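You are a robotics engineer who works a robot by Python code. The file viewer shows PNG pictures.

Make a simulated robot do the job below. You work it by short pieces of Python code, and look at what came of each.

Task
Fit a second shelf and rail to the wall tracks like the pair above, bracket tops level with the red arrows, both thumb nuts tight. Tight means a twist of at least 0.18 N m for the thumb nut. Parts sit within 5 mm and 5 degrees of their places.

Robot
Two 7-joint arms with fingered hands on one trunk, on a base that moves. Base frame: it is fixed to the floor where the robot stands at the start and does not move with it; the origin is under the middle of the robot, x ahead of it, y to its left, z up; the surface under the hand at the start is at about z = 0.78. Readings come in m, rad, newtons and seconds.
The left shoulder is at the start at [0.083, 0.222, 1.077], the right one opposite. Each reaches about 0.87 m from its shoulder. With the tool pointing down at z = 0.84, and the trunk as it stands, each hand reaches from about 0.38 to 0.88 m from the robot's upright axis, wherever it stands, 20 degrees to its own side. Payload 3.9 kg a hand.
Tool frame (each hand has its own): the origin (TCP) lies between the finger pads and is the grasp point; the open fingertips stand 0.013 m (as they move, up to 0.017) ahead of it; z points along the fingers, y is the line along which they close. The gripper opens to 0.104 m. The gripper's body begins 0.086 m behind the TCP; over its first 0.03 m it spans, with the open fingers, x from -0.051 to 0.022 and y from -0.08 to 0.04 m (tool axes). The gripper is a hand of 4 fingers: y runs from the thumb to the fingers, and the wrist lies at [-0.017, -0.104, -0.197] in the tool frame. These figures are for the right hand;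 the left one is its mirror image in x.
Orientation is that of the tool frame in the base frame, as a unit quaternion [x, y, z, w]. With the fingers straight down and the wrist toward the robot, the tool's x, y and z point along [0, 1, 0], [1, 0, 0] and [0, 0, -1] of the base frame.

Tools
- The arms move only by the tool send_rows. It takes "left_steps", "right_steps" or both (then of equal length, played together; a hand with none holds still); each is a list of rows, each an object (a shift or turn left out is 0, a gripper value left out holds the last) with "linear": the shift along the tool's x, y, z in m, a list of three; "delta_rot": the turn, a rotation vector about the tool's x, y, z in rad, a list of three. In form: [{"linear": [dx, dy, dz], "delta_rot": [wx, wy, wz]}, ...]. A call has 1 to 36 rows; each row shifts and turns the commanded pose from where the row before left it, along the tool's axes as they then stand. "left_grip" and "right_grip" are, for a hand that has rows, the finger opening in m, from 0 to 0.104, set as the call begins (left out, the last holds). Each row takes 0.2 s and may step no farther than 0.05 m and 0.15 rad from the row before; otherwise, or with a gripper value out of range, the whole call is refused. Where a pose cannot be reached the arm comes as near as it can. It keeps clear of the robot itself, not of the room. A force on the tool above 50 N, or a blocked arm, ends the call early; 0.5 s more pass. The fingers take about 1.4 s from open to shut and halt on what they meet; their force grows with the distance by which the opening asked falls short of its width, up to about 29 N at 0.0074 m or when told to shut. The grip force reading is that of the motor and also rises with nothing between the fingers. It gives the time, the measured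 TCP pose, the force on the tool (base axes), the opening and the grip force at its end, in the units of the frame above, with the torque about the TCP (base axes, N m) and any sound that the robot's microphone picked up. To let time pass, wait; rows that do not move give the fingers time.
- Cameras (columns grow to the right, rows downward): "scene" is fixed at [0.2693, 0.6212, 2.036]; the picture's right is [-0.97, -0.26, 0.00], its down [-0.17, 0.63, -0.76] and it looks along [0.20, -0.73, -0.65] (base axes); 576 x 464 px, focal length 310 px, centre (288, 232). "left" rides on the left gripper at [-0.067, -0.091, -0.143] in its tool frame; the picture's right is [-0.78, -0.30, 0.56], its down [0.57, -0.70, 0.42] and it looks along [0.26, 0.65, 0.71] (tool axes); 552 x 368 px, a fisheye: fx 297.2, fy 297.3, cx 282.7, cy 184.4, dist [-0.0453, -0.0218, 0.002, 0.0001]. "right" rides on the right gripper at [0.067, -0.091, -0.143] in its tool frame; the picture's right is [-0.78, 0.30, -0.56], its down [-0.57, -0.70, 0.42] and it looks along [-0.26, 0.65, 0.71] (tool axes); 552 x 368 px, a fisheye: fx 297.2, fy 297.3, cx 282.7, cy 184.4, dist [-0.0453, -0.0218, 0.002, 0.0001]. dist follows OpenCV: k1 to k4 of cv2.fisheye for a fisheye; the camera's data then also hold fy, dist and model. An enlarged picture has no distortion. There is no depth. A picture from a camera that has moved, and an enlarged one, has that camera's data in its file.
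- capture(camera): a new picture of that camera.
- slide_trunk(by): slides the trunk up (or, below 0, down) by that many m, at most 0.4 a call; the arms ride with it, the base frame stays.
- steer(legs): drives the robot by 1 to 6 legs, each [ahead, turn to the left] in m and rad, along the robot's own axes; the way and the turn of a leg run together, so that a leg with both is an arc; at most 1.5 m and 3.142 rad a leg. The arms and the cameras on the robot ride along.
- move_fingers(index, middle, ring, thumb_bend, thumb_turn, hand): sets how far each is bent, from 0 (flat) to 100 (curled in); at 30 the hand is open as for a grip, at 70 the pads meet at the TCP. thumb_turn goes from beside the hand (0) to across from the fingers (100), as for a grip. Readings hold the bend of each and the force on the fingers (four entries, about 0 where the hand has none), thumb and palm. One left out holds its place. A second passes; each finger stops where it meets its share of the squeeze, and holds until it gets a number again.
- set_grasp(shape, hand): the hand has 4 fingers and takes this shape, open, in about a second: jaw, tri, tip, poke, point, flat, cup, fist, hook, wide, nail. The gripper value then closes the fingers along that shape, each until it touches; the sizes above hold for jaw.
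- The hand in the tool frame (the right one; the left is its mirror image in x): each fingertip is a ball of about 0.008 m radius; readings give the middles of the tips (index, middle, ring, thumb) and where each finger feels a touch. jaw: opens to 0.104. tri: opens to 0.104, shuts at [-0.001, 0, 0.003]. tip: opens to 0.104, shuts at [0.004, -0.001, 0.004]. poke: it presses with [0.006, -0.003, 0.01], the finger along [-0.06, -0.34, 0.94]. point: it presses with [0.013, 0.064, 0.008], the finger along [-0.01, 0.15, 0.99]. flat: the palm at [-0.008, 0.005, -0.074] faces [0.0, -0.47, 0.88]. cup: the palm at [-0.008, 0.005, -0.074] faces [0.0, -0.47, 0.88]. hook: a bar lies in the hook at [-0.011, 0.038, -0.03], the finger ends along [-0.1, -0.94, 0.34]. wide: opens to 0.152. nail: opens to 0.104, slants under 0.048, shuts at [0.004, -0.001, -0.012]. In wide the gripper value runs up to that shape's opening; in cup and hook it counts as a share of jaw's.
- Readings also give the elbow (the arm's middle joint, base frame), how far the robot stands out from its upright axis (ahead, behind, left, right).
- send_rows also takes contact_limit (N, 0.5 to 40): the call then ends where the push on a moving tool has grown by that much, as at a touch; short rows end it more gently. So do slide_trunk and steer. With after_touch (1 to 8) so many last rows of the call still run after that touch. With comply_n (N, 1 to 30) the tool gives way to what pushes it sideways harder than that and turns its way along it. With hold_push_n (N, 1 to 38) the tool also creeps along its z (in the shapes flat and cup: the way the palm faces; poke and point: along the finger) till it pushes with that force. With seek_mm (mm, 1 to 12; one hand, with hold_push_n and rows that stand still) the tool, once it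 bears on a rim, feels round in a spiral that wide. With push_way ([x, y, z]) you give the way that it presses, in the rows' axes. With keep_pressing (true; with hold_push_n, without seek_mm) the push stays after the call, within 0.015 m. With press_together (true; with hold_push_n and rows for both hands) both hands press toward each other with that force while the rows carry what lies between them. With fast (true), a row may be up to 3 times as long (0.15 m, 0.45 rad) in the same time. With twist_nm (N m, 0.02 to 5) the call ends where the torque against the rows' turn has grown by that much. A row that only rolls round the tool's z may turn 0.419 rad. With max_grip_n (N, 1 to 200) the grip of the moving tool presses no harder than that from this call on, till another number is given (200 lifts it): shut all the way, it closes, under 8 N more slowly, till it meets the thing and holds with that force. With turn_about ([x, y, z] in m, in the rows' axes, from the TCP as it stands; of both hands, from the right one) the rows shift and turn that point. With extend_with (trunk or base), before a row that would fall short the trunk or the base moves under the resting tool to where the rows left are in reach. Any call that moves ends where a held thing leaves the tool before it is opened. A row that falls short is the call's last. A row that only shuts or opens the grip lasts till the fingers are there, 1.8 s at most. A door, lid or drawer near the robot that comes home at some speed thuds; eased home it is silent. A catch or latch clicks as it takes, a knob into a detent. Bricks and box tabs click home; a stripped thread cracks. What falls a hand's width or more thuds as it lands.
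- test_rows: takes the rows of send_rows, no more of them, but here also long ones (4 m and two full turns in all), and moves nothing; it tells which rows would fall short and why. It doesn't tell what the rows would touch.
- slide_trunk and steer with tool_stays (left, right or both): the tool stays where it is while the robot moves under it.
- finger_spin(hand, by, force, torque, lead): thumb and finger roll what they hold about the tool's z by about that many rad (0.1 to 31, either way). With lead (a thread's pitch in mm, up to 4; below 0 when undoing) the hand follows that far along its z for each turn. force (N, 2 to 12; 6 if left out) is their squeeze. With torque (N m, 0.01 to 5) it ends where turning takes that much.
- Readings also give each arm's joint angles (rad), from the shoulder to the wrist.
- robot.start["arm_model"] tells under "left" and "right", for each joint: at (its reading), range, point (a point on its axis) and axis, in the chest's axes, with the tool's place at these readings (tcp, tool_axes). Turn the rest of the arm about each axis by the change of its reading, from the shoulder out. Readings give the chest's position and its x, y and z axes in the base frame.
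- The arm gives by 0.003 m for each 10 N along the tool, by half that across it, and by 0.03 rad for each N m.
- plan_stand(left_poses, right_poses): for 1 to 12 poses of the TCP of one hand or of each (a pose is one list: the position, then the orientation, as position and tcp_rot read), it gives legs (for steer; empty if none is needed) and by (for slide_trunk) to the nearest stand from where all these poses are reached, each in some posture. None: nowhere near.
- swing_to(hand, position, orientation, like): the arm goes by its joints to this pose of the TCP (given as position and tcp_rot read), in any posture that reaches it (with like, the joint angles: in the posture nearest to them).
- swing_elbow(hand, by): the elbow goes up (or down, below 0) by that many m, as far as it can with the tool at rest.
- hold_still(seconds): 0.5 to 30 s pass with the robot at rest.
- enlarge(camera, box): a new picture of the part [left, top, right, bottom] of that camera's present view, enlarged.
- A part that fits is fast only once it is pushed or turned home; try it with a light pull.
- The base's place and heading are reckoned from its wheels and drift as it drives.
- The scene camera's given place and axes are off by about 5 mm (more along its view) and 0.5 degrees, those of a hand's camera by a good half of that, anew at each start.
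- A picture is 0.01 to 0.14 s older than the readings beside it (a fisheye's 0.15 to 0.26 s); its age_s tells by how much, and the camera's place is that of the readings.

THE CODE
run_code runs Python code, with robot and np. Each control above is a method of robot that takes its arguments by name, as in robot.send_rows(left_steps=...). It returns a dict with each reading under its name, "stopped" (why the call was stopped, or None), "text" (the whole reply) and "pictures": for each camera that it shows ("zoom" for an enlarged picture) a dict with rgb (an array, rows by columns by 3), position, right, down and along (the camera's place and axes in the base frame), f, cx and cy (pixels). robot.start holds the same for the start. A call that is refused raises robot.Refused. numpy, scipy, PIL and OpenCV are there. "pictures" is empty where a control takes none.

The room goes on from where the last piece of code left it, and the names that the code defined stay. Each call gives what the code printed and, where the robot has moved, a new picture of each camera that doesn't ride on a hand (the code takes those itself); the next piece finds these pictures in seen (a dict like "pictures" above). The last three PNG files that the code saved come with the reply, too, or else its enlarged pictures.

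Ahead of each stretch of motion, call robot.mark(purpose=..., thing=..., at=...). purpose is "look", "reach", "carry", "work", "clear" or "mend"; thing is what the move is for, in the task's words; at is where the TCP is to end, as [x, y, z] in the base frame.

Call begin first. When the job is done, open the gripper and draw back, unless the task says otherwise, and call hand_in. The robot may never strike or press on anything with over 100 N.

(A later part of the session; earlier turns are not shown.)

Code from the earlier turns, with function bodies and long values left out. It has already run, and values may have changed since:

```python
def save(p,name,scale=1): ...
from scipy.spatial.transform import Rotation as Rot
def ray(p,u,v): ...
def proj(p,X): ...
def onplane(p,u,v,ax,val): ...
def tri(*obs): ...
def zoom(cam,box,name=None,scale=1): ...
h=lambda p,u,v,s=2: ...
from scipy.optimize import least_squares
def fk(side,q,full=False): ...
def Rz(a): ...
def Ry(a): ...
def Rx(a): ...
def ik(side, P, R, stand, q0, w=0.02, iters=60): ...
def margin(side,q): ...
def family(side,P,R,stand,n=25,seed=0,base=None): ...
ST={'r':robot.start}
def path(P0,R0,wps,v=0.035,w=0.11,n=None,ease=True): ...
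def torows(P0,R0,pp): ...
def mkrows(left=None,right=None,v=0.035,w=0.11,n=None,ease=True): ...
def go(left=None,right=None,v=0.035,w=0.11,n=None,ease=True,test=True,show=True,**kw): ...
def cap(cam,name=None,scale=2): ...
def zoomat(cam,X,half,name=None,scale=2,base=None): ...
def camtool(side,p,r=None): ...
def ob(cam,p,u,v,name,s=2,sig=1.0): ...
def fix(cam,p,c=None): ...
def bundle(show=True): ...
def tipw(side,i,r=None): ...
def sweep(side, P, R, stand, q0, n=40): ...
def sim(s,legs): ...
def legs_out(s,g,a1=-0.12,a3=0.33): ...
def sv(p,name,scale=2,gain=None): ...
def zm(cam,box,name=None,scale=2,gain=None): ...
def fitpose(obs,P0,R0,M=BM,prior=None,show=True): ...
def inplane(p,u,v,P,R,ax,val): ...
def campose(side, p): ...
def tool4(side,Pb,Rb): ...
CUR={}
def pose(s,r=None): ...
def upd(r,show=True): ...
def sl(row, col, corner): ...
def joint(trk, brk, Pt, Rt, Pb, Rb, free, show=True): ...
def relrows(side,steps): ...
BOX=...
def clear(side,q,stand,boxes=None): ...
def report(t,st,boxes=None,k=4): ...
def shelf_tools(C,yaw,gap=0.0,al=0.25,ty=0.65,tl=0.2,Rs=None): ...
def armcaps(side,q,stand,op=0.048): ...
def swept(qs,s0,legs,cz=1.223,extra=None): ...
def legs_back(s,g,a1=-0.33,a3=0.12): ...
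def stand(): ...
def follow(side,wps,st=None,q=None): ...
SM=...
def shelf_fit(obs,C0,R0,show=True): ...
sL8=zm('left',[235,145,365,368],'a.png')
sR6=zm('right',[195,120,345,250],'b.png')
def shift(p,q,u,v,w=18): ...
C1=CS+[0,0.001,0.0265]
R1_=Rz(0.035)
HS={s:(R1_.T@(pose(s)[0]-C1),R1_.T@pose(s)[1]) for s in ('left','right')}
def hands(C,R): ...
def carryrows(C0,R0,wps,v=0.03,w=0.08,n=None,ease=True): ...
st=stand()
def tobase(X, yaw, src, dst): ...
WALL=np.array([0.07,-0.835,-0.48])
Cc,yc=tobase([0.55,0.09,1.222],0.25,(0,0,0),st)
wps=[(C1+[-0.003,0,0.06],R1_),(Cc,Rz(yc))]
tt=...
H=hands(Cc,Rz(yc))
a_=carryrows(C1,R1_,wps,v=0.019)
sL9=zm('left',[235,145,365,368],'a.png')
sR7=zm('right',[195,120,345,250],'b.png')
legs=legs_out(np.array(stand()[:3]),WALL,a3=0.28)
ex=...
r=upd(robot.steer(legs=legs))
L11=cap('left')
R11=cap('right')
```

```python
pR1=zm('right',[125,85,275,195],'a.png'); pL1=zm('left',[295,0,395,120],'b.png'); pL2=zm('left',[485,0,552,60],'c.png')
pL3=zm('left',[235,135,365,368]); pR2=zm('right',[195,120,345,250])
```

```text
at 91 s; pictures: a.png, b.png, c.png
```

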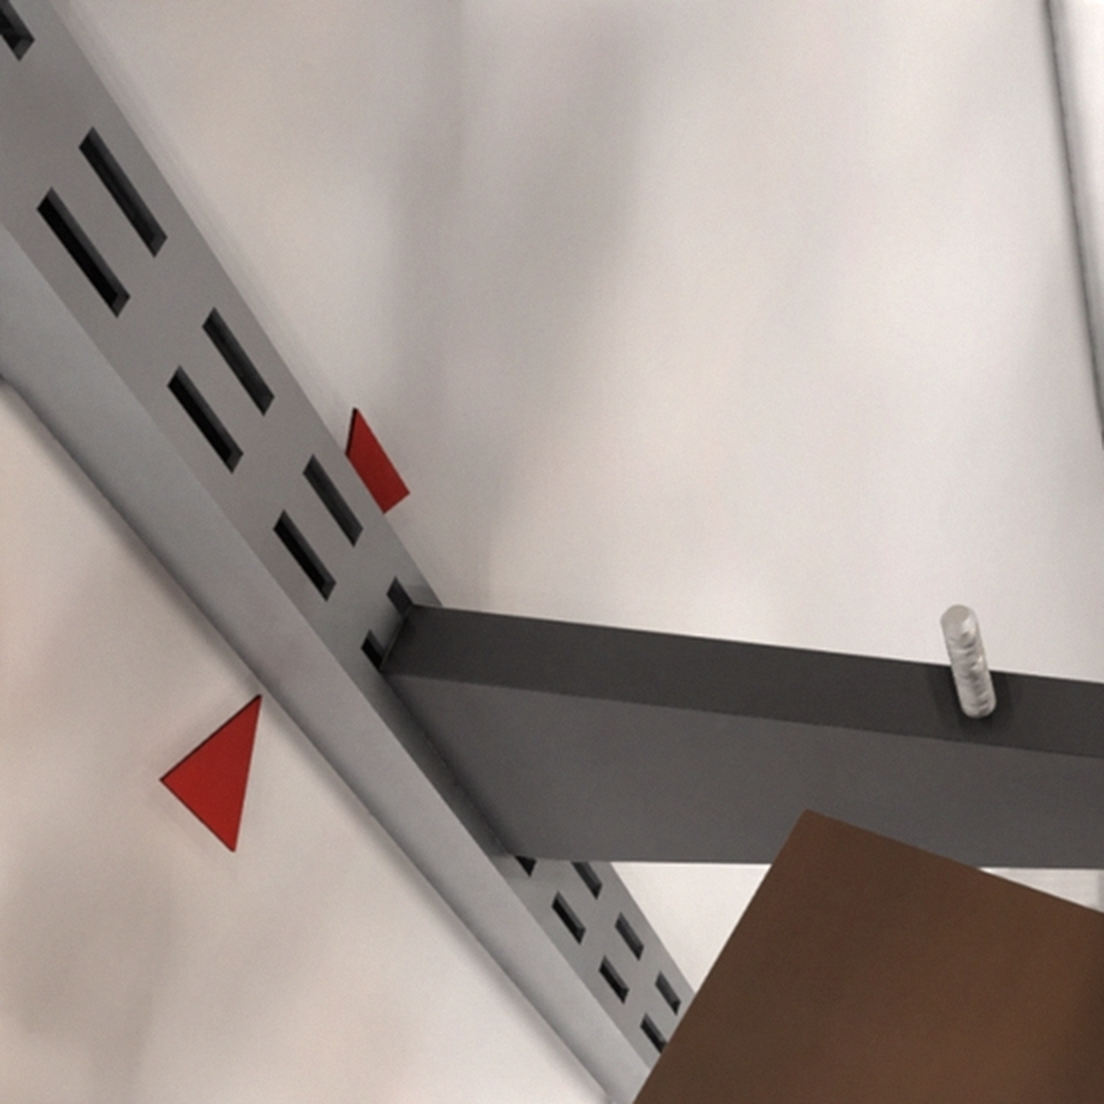

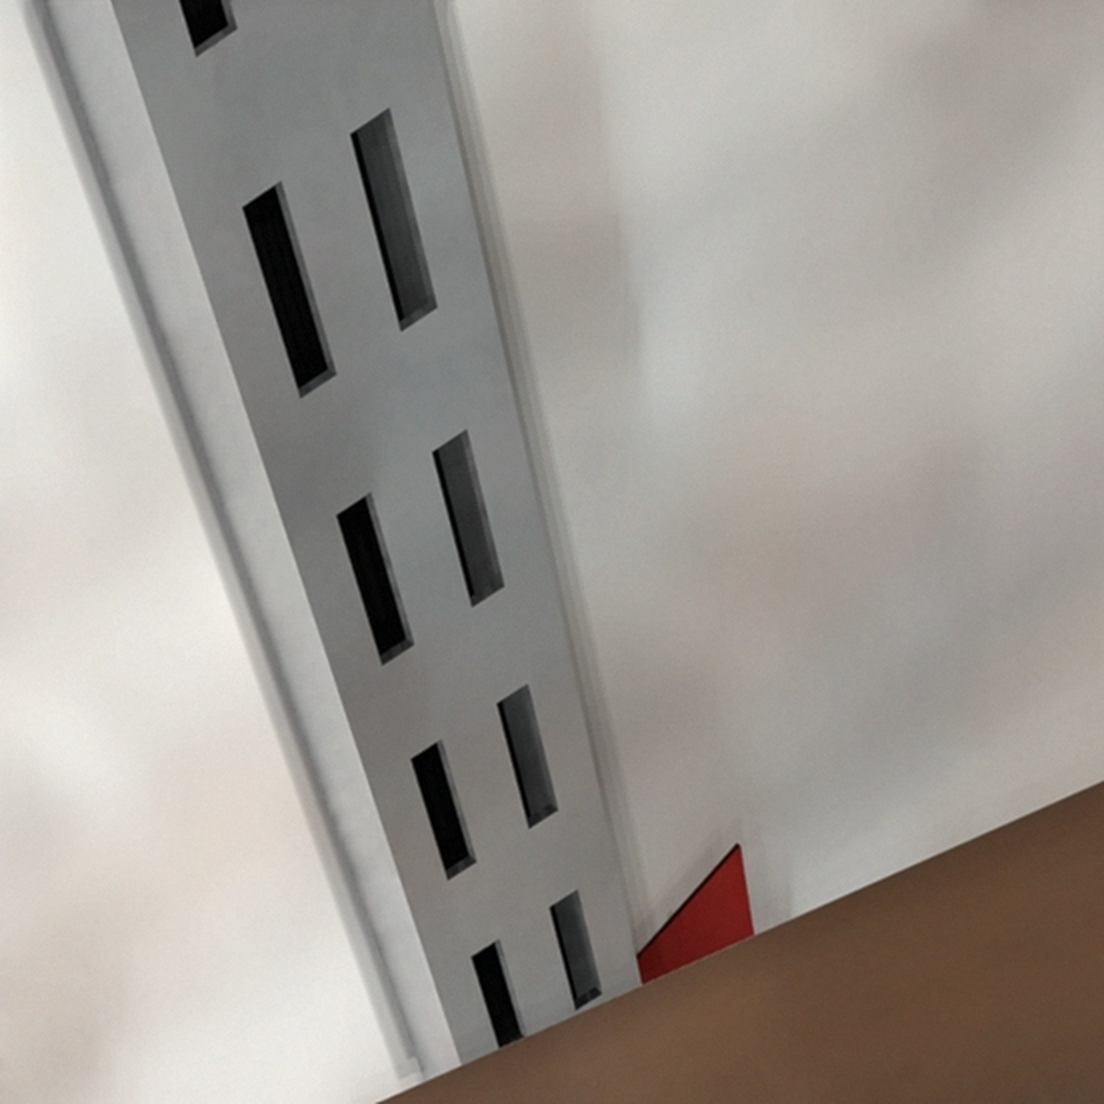

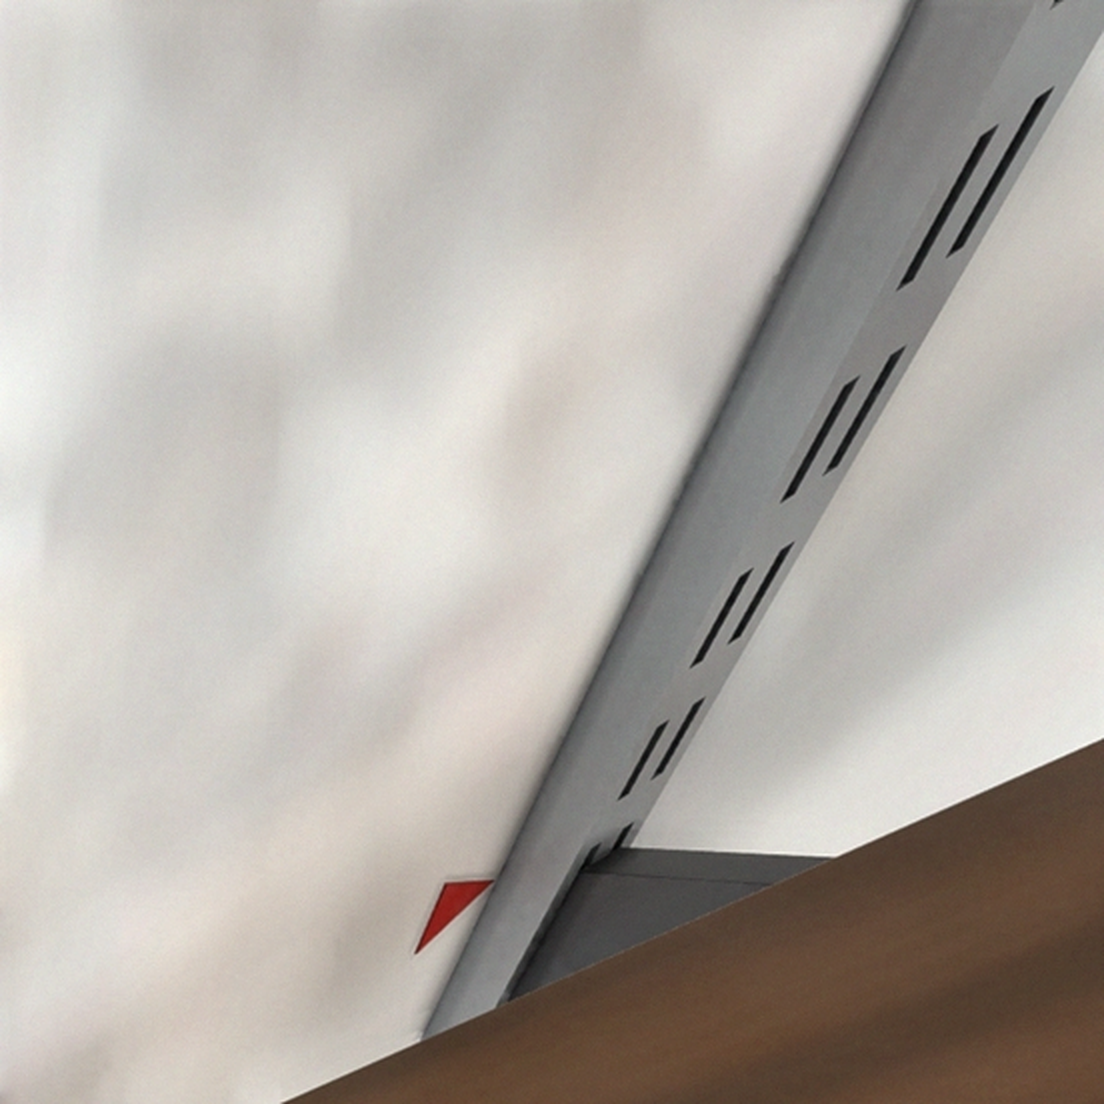

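```python
sv(pL3,'a.png'); sv(pR2,'b.png')
```

```text
at 91 s; pictures: a.png, b.png
```

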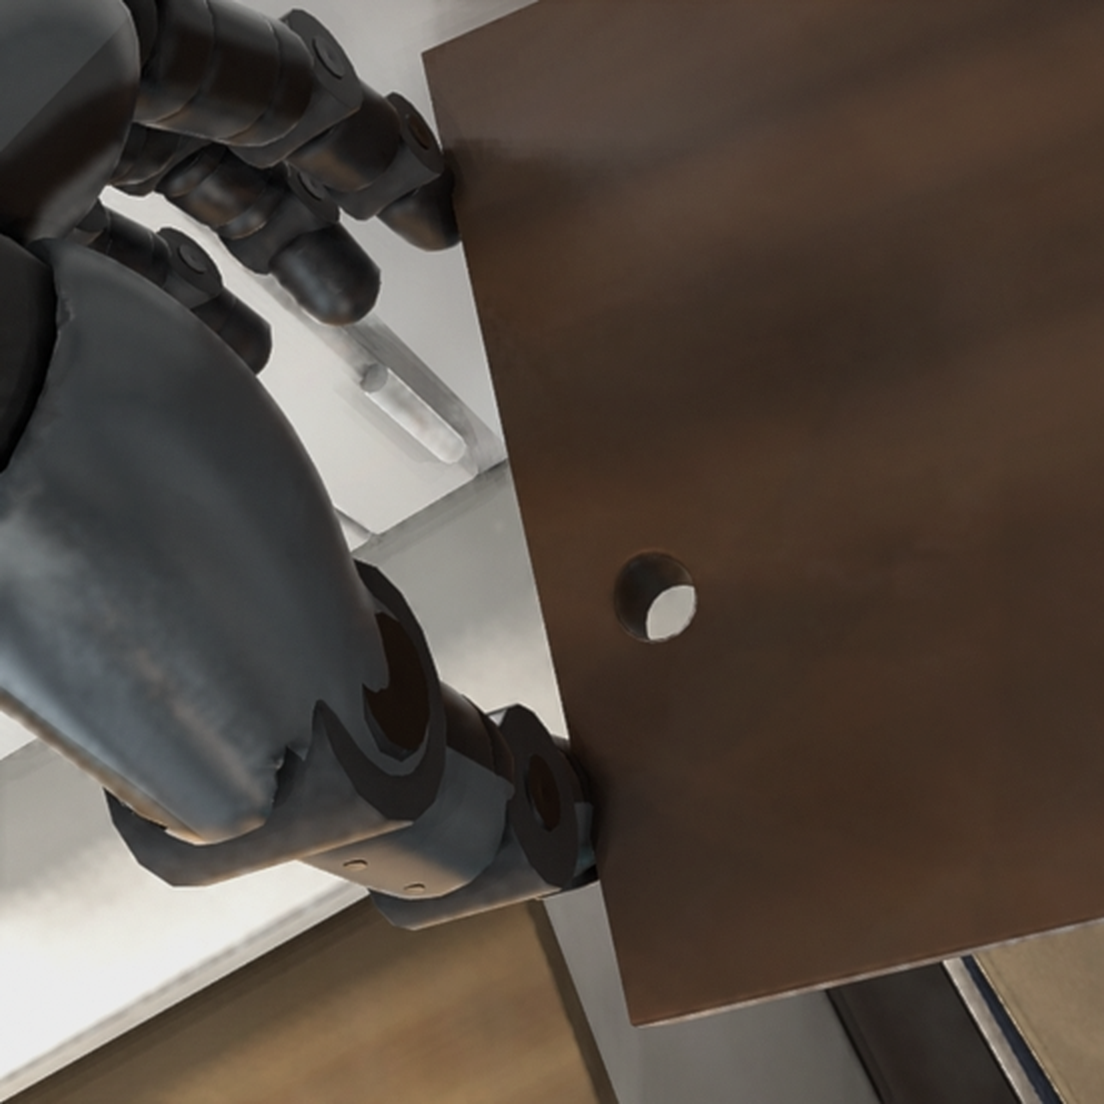

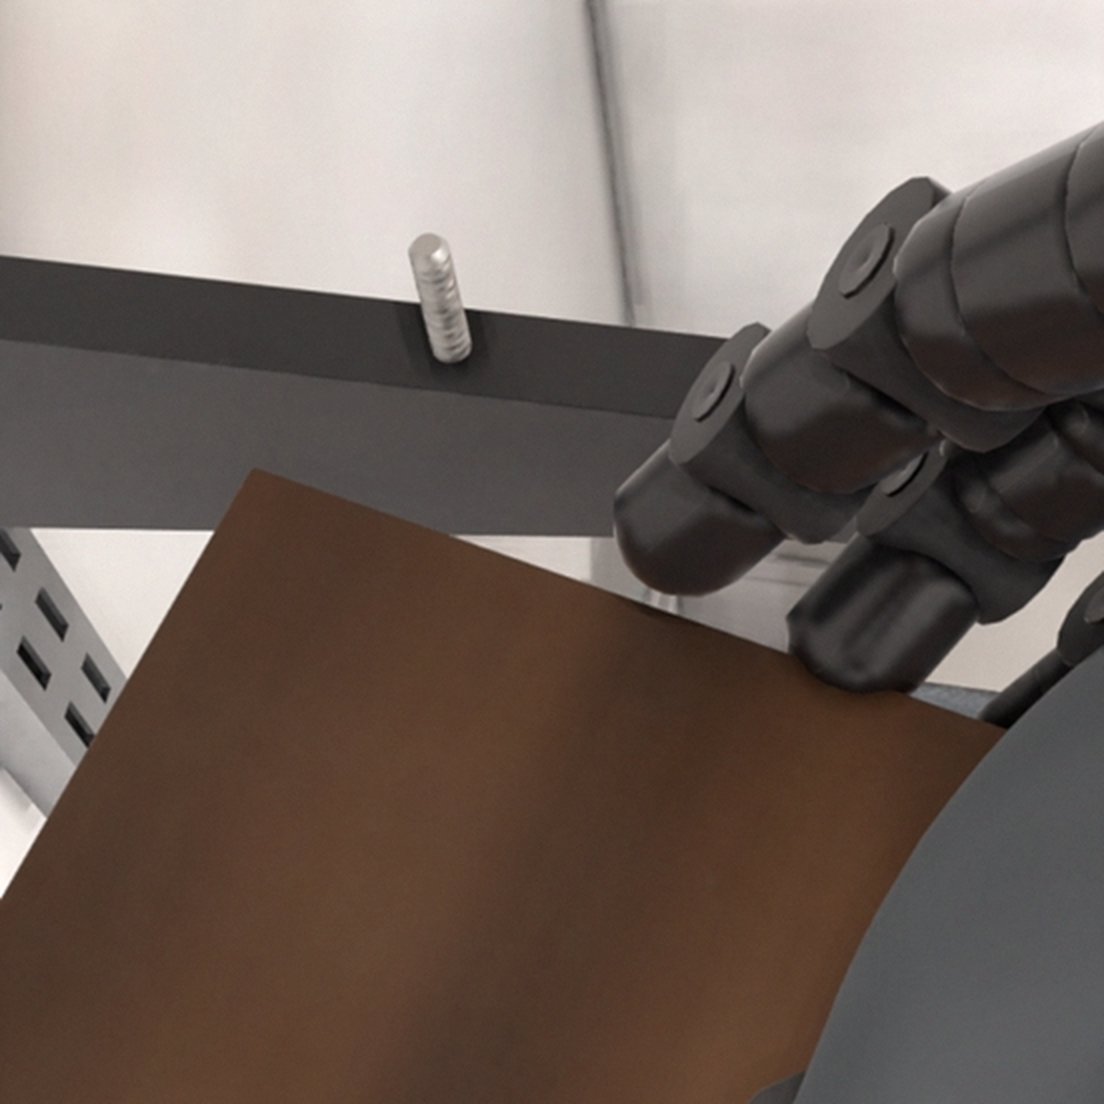

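```python
def fit2(obs,lines,P0,R0,prior=None,show=True):
    def res(x):
        R=R0@Rot.from_rotvec(x[3:]).as_matrix(); P=P0+x[:3]; r=[]
        for p,u,v,m in obs:
            Y=P+R@np.array(m); o,d=ray(p,u,v); e=Y-o; r.append((e-(e@d)*d)/0.0004)
        for p,u,v,m,dr in lines:
            Y=P+R@np.array(m); o,d=ray(p,u,v); n=np.cross(d,R@np.array(dr,float)); r.append([(Y-o)@n/np.linalg.norm(n)/0.0004])
        if prior is not None: r.append(x/np.array(prior))
        return np.concatenate(r)
    s=least_squares(res,np.zeros(6),x_scale=0.001); n=3*len(obs)
    P,R=P0+s.x[:3],R0@Rot.from_rotvec(s.x[3:]).as_matrix()
    if show: print('res mm',(np.linalg.norm(s.fun[:n].reshape(-1,3),axis=1)*0.4).round(1),(s.fun[n:n+len(lines)]*0.4).round(1),'sd',np.sqrt(np.diag(np.linalg.inv(s.jac.T@s.jac))),'\n  ->',P,Rot.from_matrix(R).as_rotvec())
    return P,R
def ws(side,*k): return np.array(sl(*k))+[0,0.17 if side=='L' else -0.17,0]
a=fix('right',pR1); b=fix('left',pL1); c=fix('left',pL2)
oR=[(*h(a,u,v),ws('R',*k)) for (u,v),k in [((37,209),(-3,1,'TL')),((117,317),(-3,1,'BL')),((93,127),(-3,-1,'TR')),((167,237),(-3,-1,'BR')),((167,386),(-2,1,'TL')),((232,473),(-2,1,'BL')),((214,307),(-2,-1,'TR')),((274,397),(-2,-1,'BR')),((273,528),(-1,1,'TL')),((326,601),(-1,1,'BL')),((314,454),(-1,-1,'TR')),((363,529),(-1,-1,'BR')),((361,646),(0,1,'TL')),((395,576),(0,-1,'TR')),((552,906),(3,1,'TL')),((579,942),(3,1,'BL')),((622,1001),(4,1,'BL'))]]
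oL=[(*h(b,u,v),ws('L',*k)) for (u,v),k in [((243,207),(-4,1,'TL')),((300,398),(-4,1,'BL')),((389,108),(-4,-1,'TR')),((438,307),(-4,-1,'BR')),((337,515),(-3,1,'TL')),((382,665),(-3,1,'BL')),((467,430),(-3,-1,'TR')),((504,586),(-3,-1,'BR')),((411,758),(-2,1,'TL')),((448,880),(-2,1,'BL')),((528,684),(-2,-1,'TR')),((558,809),(-2,-1,'BR')),((471,957),(-1,1,'TL')),((578,890),(-1,-1,'TR')),((601,992),(-1,-1,'BR'))]]
oC=[(*h(c,u,v),ws('R',*k)) for (u,v),k in [((897,291),(-4,1,'BL')),((1054,86),(-4,-1,'TR')),((780,503),(-3,1,'BL')),((906,346),(-3,-1,'TR')),((690,669),(-2,1,'BL')),((795,541),(-2,-1,'TR')),((618,801),(-1,1,'BL')),((705,696),(-1,-1,'TR'))]]
W0=np.array([0.772,-1.083,1.147]); prW=[1,1,1,0.004,0.004,0.03]
fit2(oR,[],W0,np.eye(3),prW); fit2(oL+oC,[],W0,np.eye(3),prW)
WP,WR=fit2(oR+oL+oC,[],W0,np.eye(3),prW)
print('arrowL top',inplane(*h(b,738,843),WP,WR,0,0.0195))
print('stud R top',inplane(*h(a,958,619),WP,WR,2,0.0115+0.025),'base',inplane(*h(a,979,703),WP,WR,2,0.0115),'back',inplane(*h(a,381,671),WP,WR,2,0.0115))
d=fix('left',pL3); e=fix('right',pR2); l=fix('left',L11); rr=fix('right',R11)
oS=[(*h(d,422,53),SM['BL']),(*h(d,633,1025),SM['FL']),(*h(d,655,596),SM['hL']),(*h(e,253,467),SM['BR'])]
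lS=[(*h(b,376,1103),SM['BL'],[0,1,0]),(*h(b,1103,781),SM['BL'],[0,1,0]),(*h(c,282,1103),SM['BL'],[0,1,0]),(*h(c,1103,738),SM['BL'],[0,1,0]),(*h(e,0,900),SM['BL'],[0,1,0]),(*h(e,1000,728),SM['BR'],[1,0,0]),(*h(d,1103,918),SM['FL'],[0,1,0]),(*h(rr,790,625),SM['FL'],[0,1,0]),(*h(l,1090,518),SM['FL'],[0,1,0])]
PLh,RLh=pose('left'); R0_=RLh@HS['left'][1].T; C0_=PLh-R0_@HS['left'][0]; print('expected',C0_,Rot.from_matrix(R0_).as_rotvec())
C2,R2_=fit2(oS,lS,C0_,R0_,[0.01]*3+[0.03]*3)
for s in ('left','right'): print(s,[(R2_.T@(tipw(s,i)-C2)).round(4).tolist() for i in range(4)])
```

```text
res mm [0.2 0.3 0.1 0.2 0.  0.2 0.2 0.2 0.1 0.1 0.3 0.3 0.2 0.4 0.5 0.3 0.4] [] sd [0.0024 0.0006 0.0006 0.0025 0.0027 0.0138] 
  -> [ 0.7744 -1.0734  1.1475] [-0.0031  0.0023  0.0082]
res mm [0.2 0.1 0.1 0.  0.2 0.1 0.2 0.1 0.1 0.1 0.2 0.2 0.1 0.2 0.4 0.3 0.1 0.3 0.3 0.2 0.1 0.3 0.4] [] sd [0.0004 0.0003 0.0003 0.001  0.0026 0.0016] 
  -> [ 0.7734 -1.0698  1.1486] [-0.0065 -0.0025  0.0082]
res mm [1.2 1.2 0.8 0.7 0.9 0.9 0.5 0.4 0.9 0.7 0.5 0.2 0.8 0.2 0.5 0.2 0.5 0.7 0.5 0.7 0.5 0.2 0.3 0.1 0.3 0.5 0.8 0.6 0.7 1.1 1.1 1.1 0.2 0.5 0.4 0.8 0.5
 0.8 0.7 1.4] [] sd [0.0002 0.0002 0.0002 0.0005 0.0013 0.0009] 
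  -> [ 0.7752 -1.0721  1.1472] [-0.0129  0.0006 -0.0025]
arrowL top [0.0195 0.129  0.0238]
stud R top [-0.1105 -0.1707  0.0365] base [-0.11   -0.1713  0.0115] back [-0.0004 -0.1625  0.0115]
expected [ 0.6258 -0.9809  1.2243] [-0.0096  0.0018 -0.2012]
res mm [0.7 0.5 0.7 1.3] [-0.   0.2  0.4  0.5 -0.5 -0.4  0.  -1.   0.7] sd [0.0002 0.0002 0.0005 0.0025 0.0074 0.0016] 
  -> [ 0.6256 -0.9815  1.2195] [-0.0068 -0.0085 -0.2016]
left [[0.046, 0.1908, 0.0029], [0.0414, 0.2117, 0.0002], [0.039, 0.2358, -0.0009], [-0.0496, 0.1925, 0.003]]
right [[0.0241, -0.1906, 0.0175], [0.0051, -0.1894, 0.0056], [-0.015, -0.1887, -0.0046], [0.0049, -0.0964, 0.0359]]
at 91 s; pictures: none, as the robot has not moved
```

```python
WP=np.array([0.774,-1.0715,1.1478]); WR=Rz(0.004)
BOX0=dict(BOX); off=np.array([0.002,0.0115,0])
def setbox(off):
    for k,(lo,hi) in BOX0.items(): BOX[k]=(np.array(lo)+off,np.array(hi)+off)
setbox(off)
CUR['left']=campose('left',pL3); CUR['right']=campose('right',pR2)
R2_=Rz(-0.2016)@Rx(-0.005)@Ry(-0.004)
HS={s:(R2_.T@(pose(s)[0]-C2),R2_.T@pose(s)[1]) for s in ('left','right')}
Cfin=WP+WR@np.array([-0.0775,0,0.0195])
wps=[(np.array([0.668,-1.045,1.208]),Rz(-0.05)),(Cfin+[-0.002,0,0.035],WR)]
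for s in ('left','right'):
    q,w=follow(s,[hands(*x)[s] for x in wps]); print(s,q.round(2),sorted(w)[:3],max(x[1] for x in w))
a_=carryrows(C2,R2_,wps,v=0.012,w=0.04); print(len(a_['left_steps']),robot.test_rows(**a_)['text'])
```

```text
left [ 0.98  1.02 -0.43  2.13  0.93 -1.99  1.53] [((0.014, 'knuck', 'trkL'), 0.0), ((0.021, 'knuck', 'trkL'), 0.0), ((0.038, 'knuck', 'trkL'), 0.0002)] 0.0002
right [ 1.68  0.87 -1.13  1.17 -1.94  1.43 -1.19] [((0.003, 'tips', 'studR'), 0.0), ((0.007, 'tips', 'studR'), 0.0), ((0.009, 'tips', 'studR'), 0.0)] 0.0002
13 every row is in reach
left fingertips at the last pose, as now bent (base frame): [[0.738, -0.887, 1.208], [0.734, -0.866, 1.204], [0.732, -0.843, 1.203], [0.643, -0.884, 1.207]]
right fingertips at the last pose, as now bent (base frame): [[0.72, -1.255, 1.221], [0.702, -1.253, 1.208], [0.681, -1.253, 1.198], [0.701, -1.161, 1.24]]
at 91 s; pictures: scene
```

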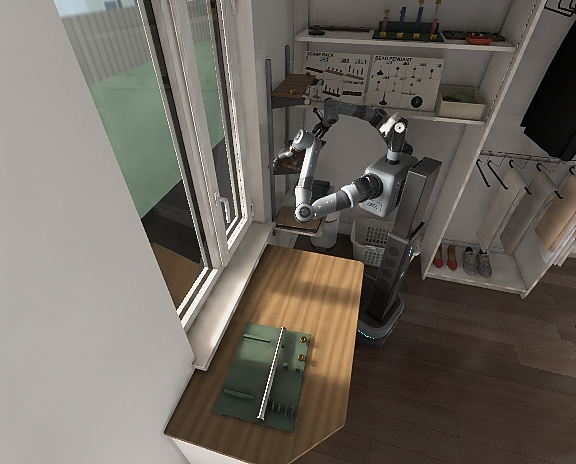

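```python
wps=[(np.array([0.672,-1.052,1.213]),Rz(-0.04)),(Cfin+[-0.002,0,0.037],WR)]
a_=carryrows(C2,R2_,wps,v=0.012,w=0.04)
robot.mark(purpose='carry',thing='shelf',at=hands(*wps[-1])['right'][0].tolist())
r=upd(robot.send_rows(**a_,hold_push_n=16,press_together=True))
pL4=zm('left',[235,135,365,368],'a.png'); pR3=zm('right',[150,90,300,230],'b.png'); pL5=zm('left',[235,30,355,170],'c.png')
```

```text
stopped: None | clock 93.5 | base [0.0876, -0.8219, -0.446] chest [0.0901, -0.8205, 1.2205]
  left [0.6914, -0.8766, 1.2093] [0.652, 0.753, -0.061, 0.065] F [-0.2, 12.3, -2.2] T [0.05, 0.03, 0.22] open 0.0775 gf 0.9 ff [8.2, 0.0, 0.1, 0.0, 4.6, 0.0]
     q [0.983, 0.986, -0.415, 2.121, 0.904, -2.025, 1.503] elbow [0.5374, -0.5683, 1.1797]
  right [0.7036, -1.2178, 1.2297] [0.946, 0.01, 0.297, -0.133] F [-1.4, -12.6, -2.7] T [-0.19, -0.03, 0.13] open 0.0803 gf 0.1 ff [0.1, 7.0, 5.9, 0.0, 0.1, 0.1]
     q [1.676, 0.883, -1.127, 1.189, -1.941, 1.436, -1.187] elbow [0.2527, -1.2722, 1.3218]
  extra: ["left joints allow a turn about the tool's z of: [4.189, -2.094]", "right joints allow a turn about the tool's z of: [1.047, -1.396]"]
at 93 s; pictures: scene, a.png, b.png, c.png
```

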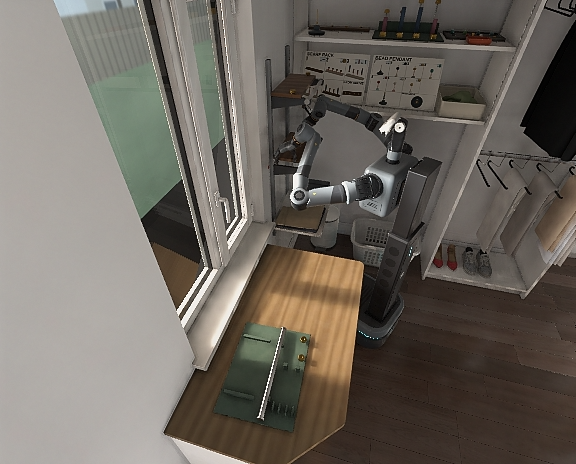

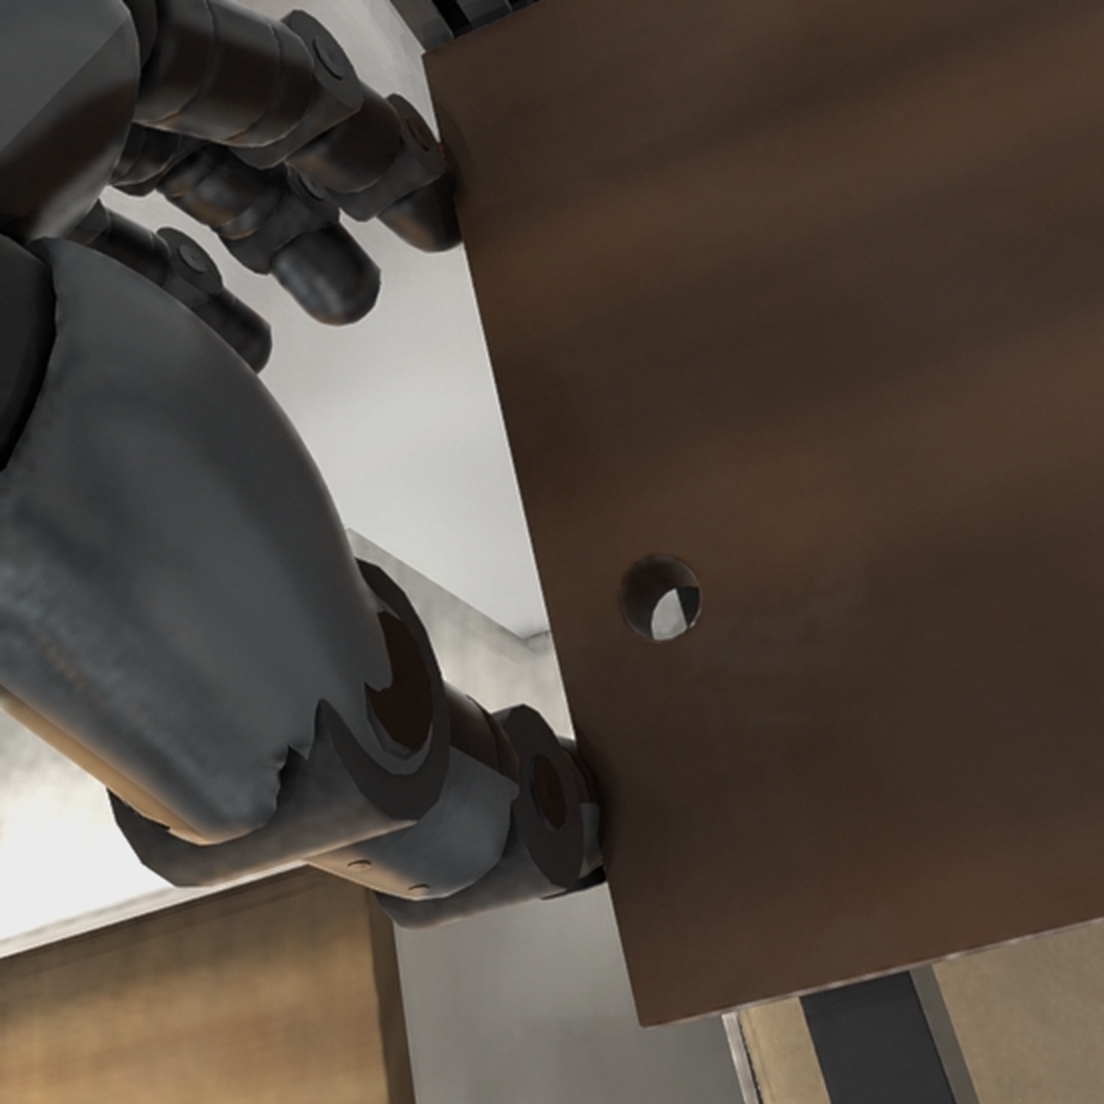

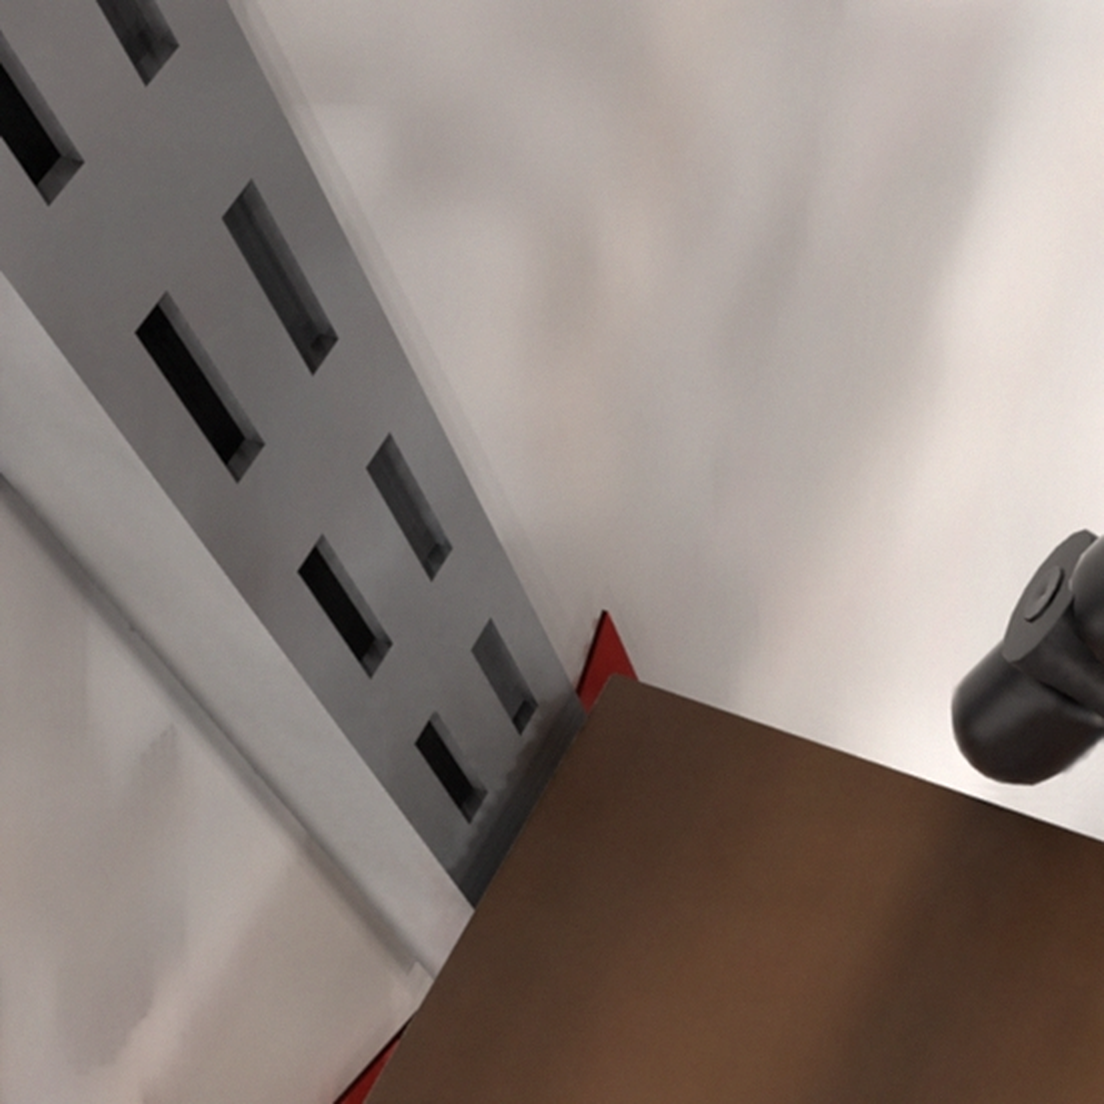

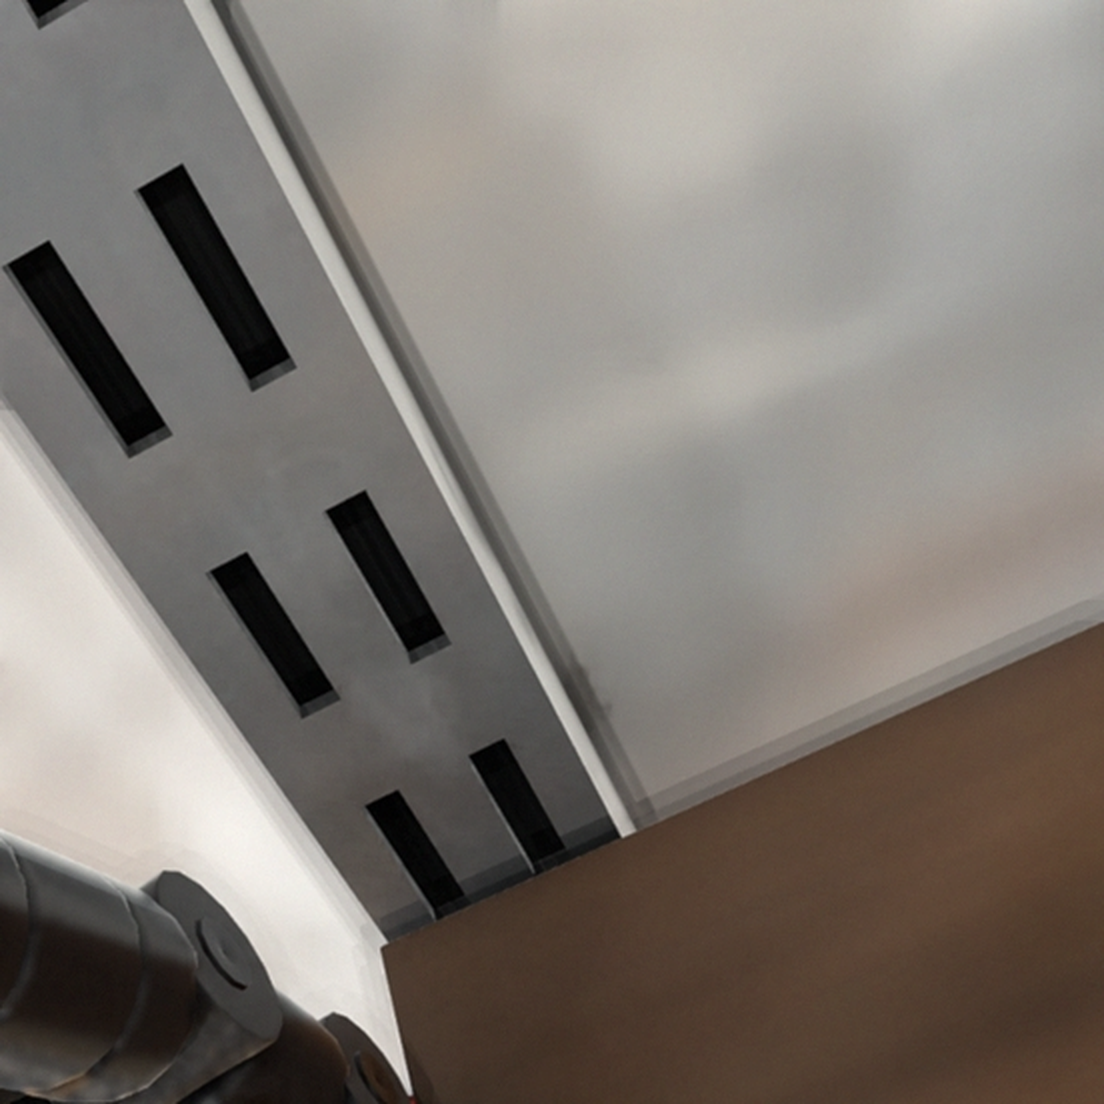

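```python
def joint2(oW,oS,lS,WP,WR,C,R,free,prS=None):
    def unpack(x): return WP+x[:3],WR@Rot.from_rotvec(x[3:6]).as_matrix(),C+x[6:9],R@Rot.from_rotvec(x[9:12]).as_matrix()
    def res(x):
        A,RA,B,RB=unpack(x); r=[]; cache={}
        def cam(p):
            if id(p) not in cache: cache[id(p)]=fix('left',p,x[12:]) if any(p is f for f in free) else p
            return cache[id(p)]
        for lst,P,RR in ((oW,A,RA),(oS,B,RB)):
            for p,u,v,m in lst:
                Y=P+RR@np.array(m); o,d=ray(cam(p),u,v); e=Y-o; r.append((e-(e@d)*d)/0.0003)
        for p,u,v,m,dr in lS:
            Y=B+RB@np.array(m); o,d=ray(cam(p),u,v); n=np.cross(d,RB@np.array(dr,float)); r.append([(Y-o)@n/np.linalg.norm(n)/0.0003])
        r.append(x[12:]/np.array([.002]*3+[.004]*3)); r.append(x[3:6]/np.array([.004,.004,.01])); r.append(x[6:12]/np.array(prS or [.01]*3+[.02]*3))
        return np.concatenate(r)
    s=least_squares(res,np.zeros(18),x_scale=0.001); A,RA,B,RB=unpack(s.x); n=3*(len(oW)+len(oS))
    print('res',(np.linalg.norm(s.fun[:n].reshape(-1,3),axis=1)*0.3).round(1),(s.fun[n:n+len(lS)]*0.3).round(1),'cam',s.x[12:])
    print('wall',A,Rot.from_matrix(RA).as_rotvec(),'rel',RA.T@(B-A),Rot.from_matrix(RA.T@RB).as_rotvec())
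    return A,RA,B,RB
a=fix('right',pR3); b=fix('left',pL5); d=fix('left',pL4)
pR4=zm('right',[330,250,440,368],'a.png'); pL6=zm('left',[470,0,552,110],'b.png')
oR=[(*h(a,u,v),ws('R',*k)) for (u,v),k in [((49,206),(-5,1,'BL')),((84,161),(-5,1,'BR')),((146,86),(-5,-1,'BL')),((179,45),(-5,-1,'BR')),((135,332),(-4,1,'TL')),((238,483),(-4,1,'BL')),((252,179),(-4,-1,'TR')),((338,338),(-4,-1,'BR')),((297,571),(-3,1,'TL')),((371,679),(-3,1,'BL')),((390,432),(-3,-1,'TR')),((453,547),(-3,-1,'BR')),((414,743),(-2,1,'TL')),((470,824),(-2,1,'BL')),((491,617),(-2,-1,'TR')),((539,704),(-2,-1,'BR'))]]
oL=[(*h(b,u,v),ws('L',*k)) for (u,v),k in [((3,266),(-4,1,'TL')),((130,459),(-4,1,'BL')),((183,163),(-4,-1,'TR')),((297,366),(-4,-1,'BR')),((207,573),(-3,1,'TL')),((303,719),(-3,1,'BL')),((365,490),(-3,-1,'TR')),((452,642),(-3,-1,'BR')),((363,807),(-2,1,'TL')),((504,739),(-2,-1,'TR')),((39,29),(-5,-1,'BL'))]]
oS=[(*h(d,423,55),SM['BL']),(*h(b,382,946),SM['BL']),(*h(d,640,1026),SM['FL']),(*h(d,660,597),SM['hL']),(*h(a,612,673),SM['BR'])]
lS=[(*h(b,1103,622),SM['BL'],[0,1,0]),(*h(a,367,1103),SM['BL'],[0,1,0]),(*h(a,1103,843),SM['BR'],[1,0,0]),(*h(d,1103,917),SM['FL'],[0,1,0])]
A,RA,C3,R3_=joint2(oR+oL,oS,lS,WP,WR,wps[-1][0],WR,[a])
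for k,y in (('hL',0.17),('hR',-0.17)): print(k,RA.T@(C3+R3_@(np.array(SM[k])-[0,0,0.016])-A)-[-0.110,y,0.0365])
pL7=zm('left',[310,258,350,298],'c.png',gain=5)
```

```text
res [0.1 0.1 0.1 0.1 0.1 0.1 0.2 0.1 0.  0.1 0.1 0.  0.1 0.1 0.1 0.1 0.  0.1 0.1 0.2 0.2 0.1 0.2 0.2 0.2 0.2 0.1 0.2 0.  0.1 0.1 0.1] [-0.2  0.1  0.2  0.2] cam [-0.0024  0.0006 -0.0022 -0.0013 -0.0028 -0.0007]
wall [ 0.776  -1.0711  1.1486] [-0.0033  0.0006  0.0084] rel [-0.0788 -0.0003  0.055 ] [ 0.0138 -0.0167 -0.0065]
hL [-0.      0.      0.0123]
hR [-0.0022  0.0001  0.0076]
at 93 s; pictures: a.png, b.png, c.png
```

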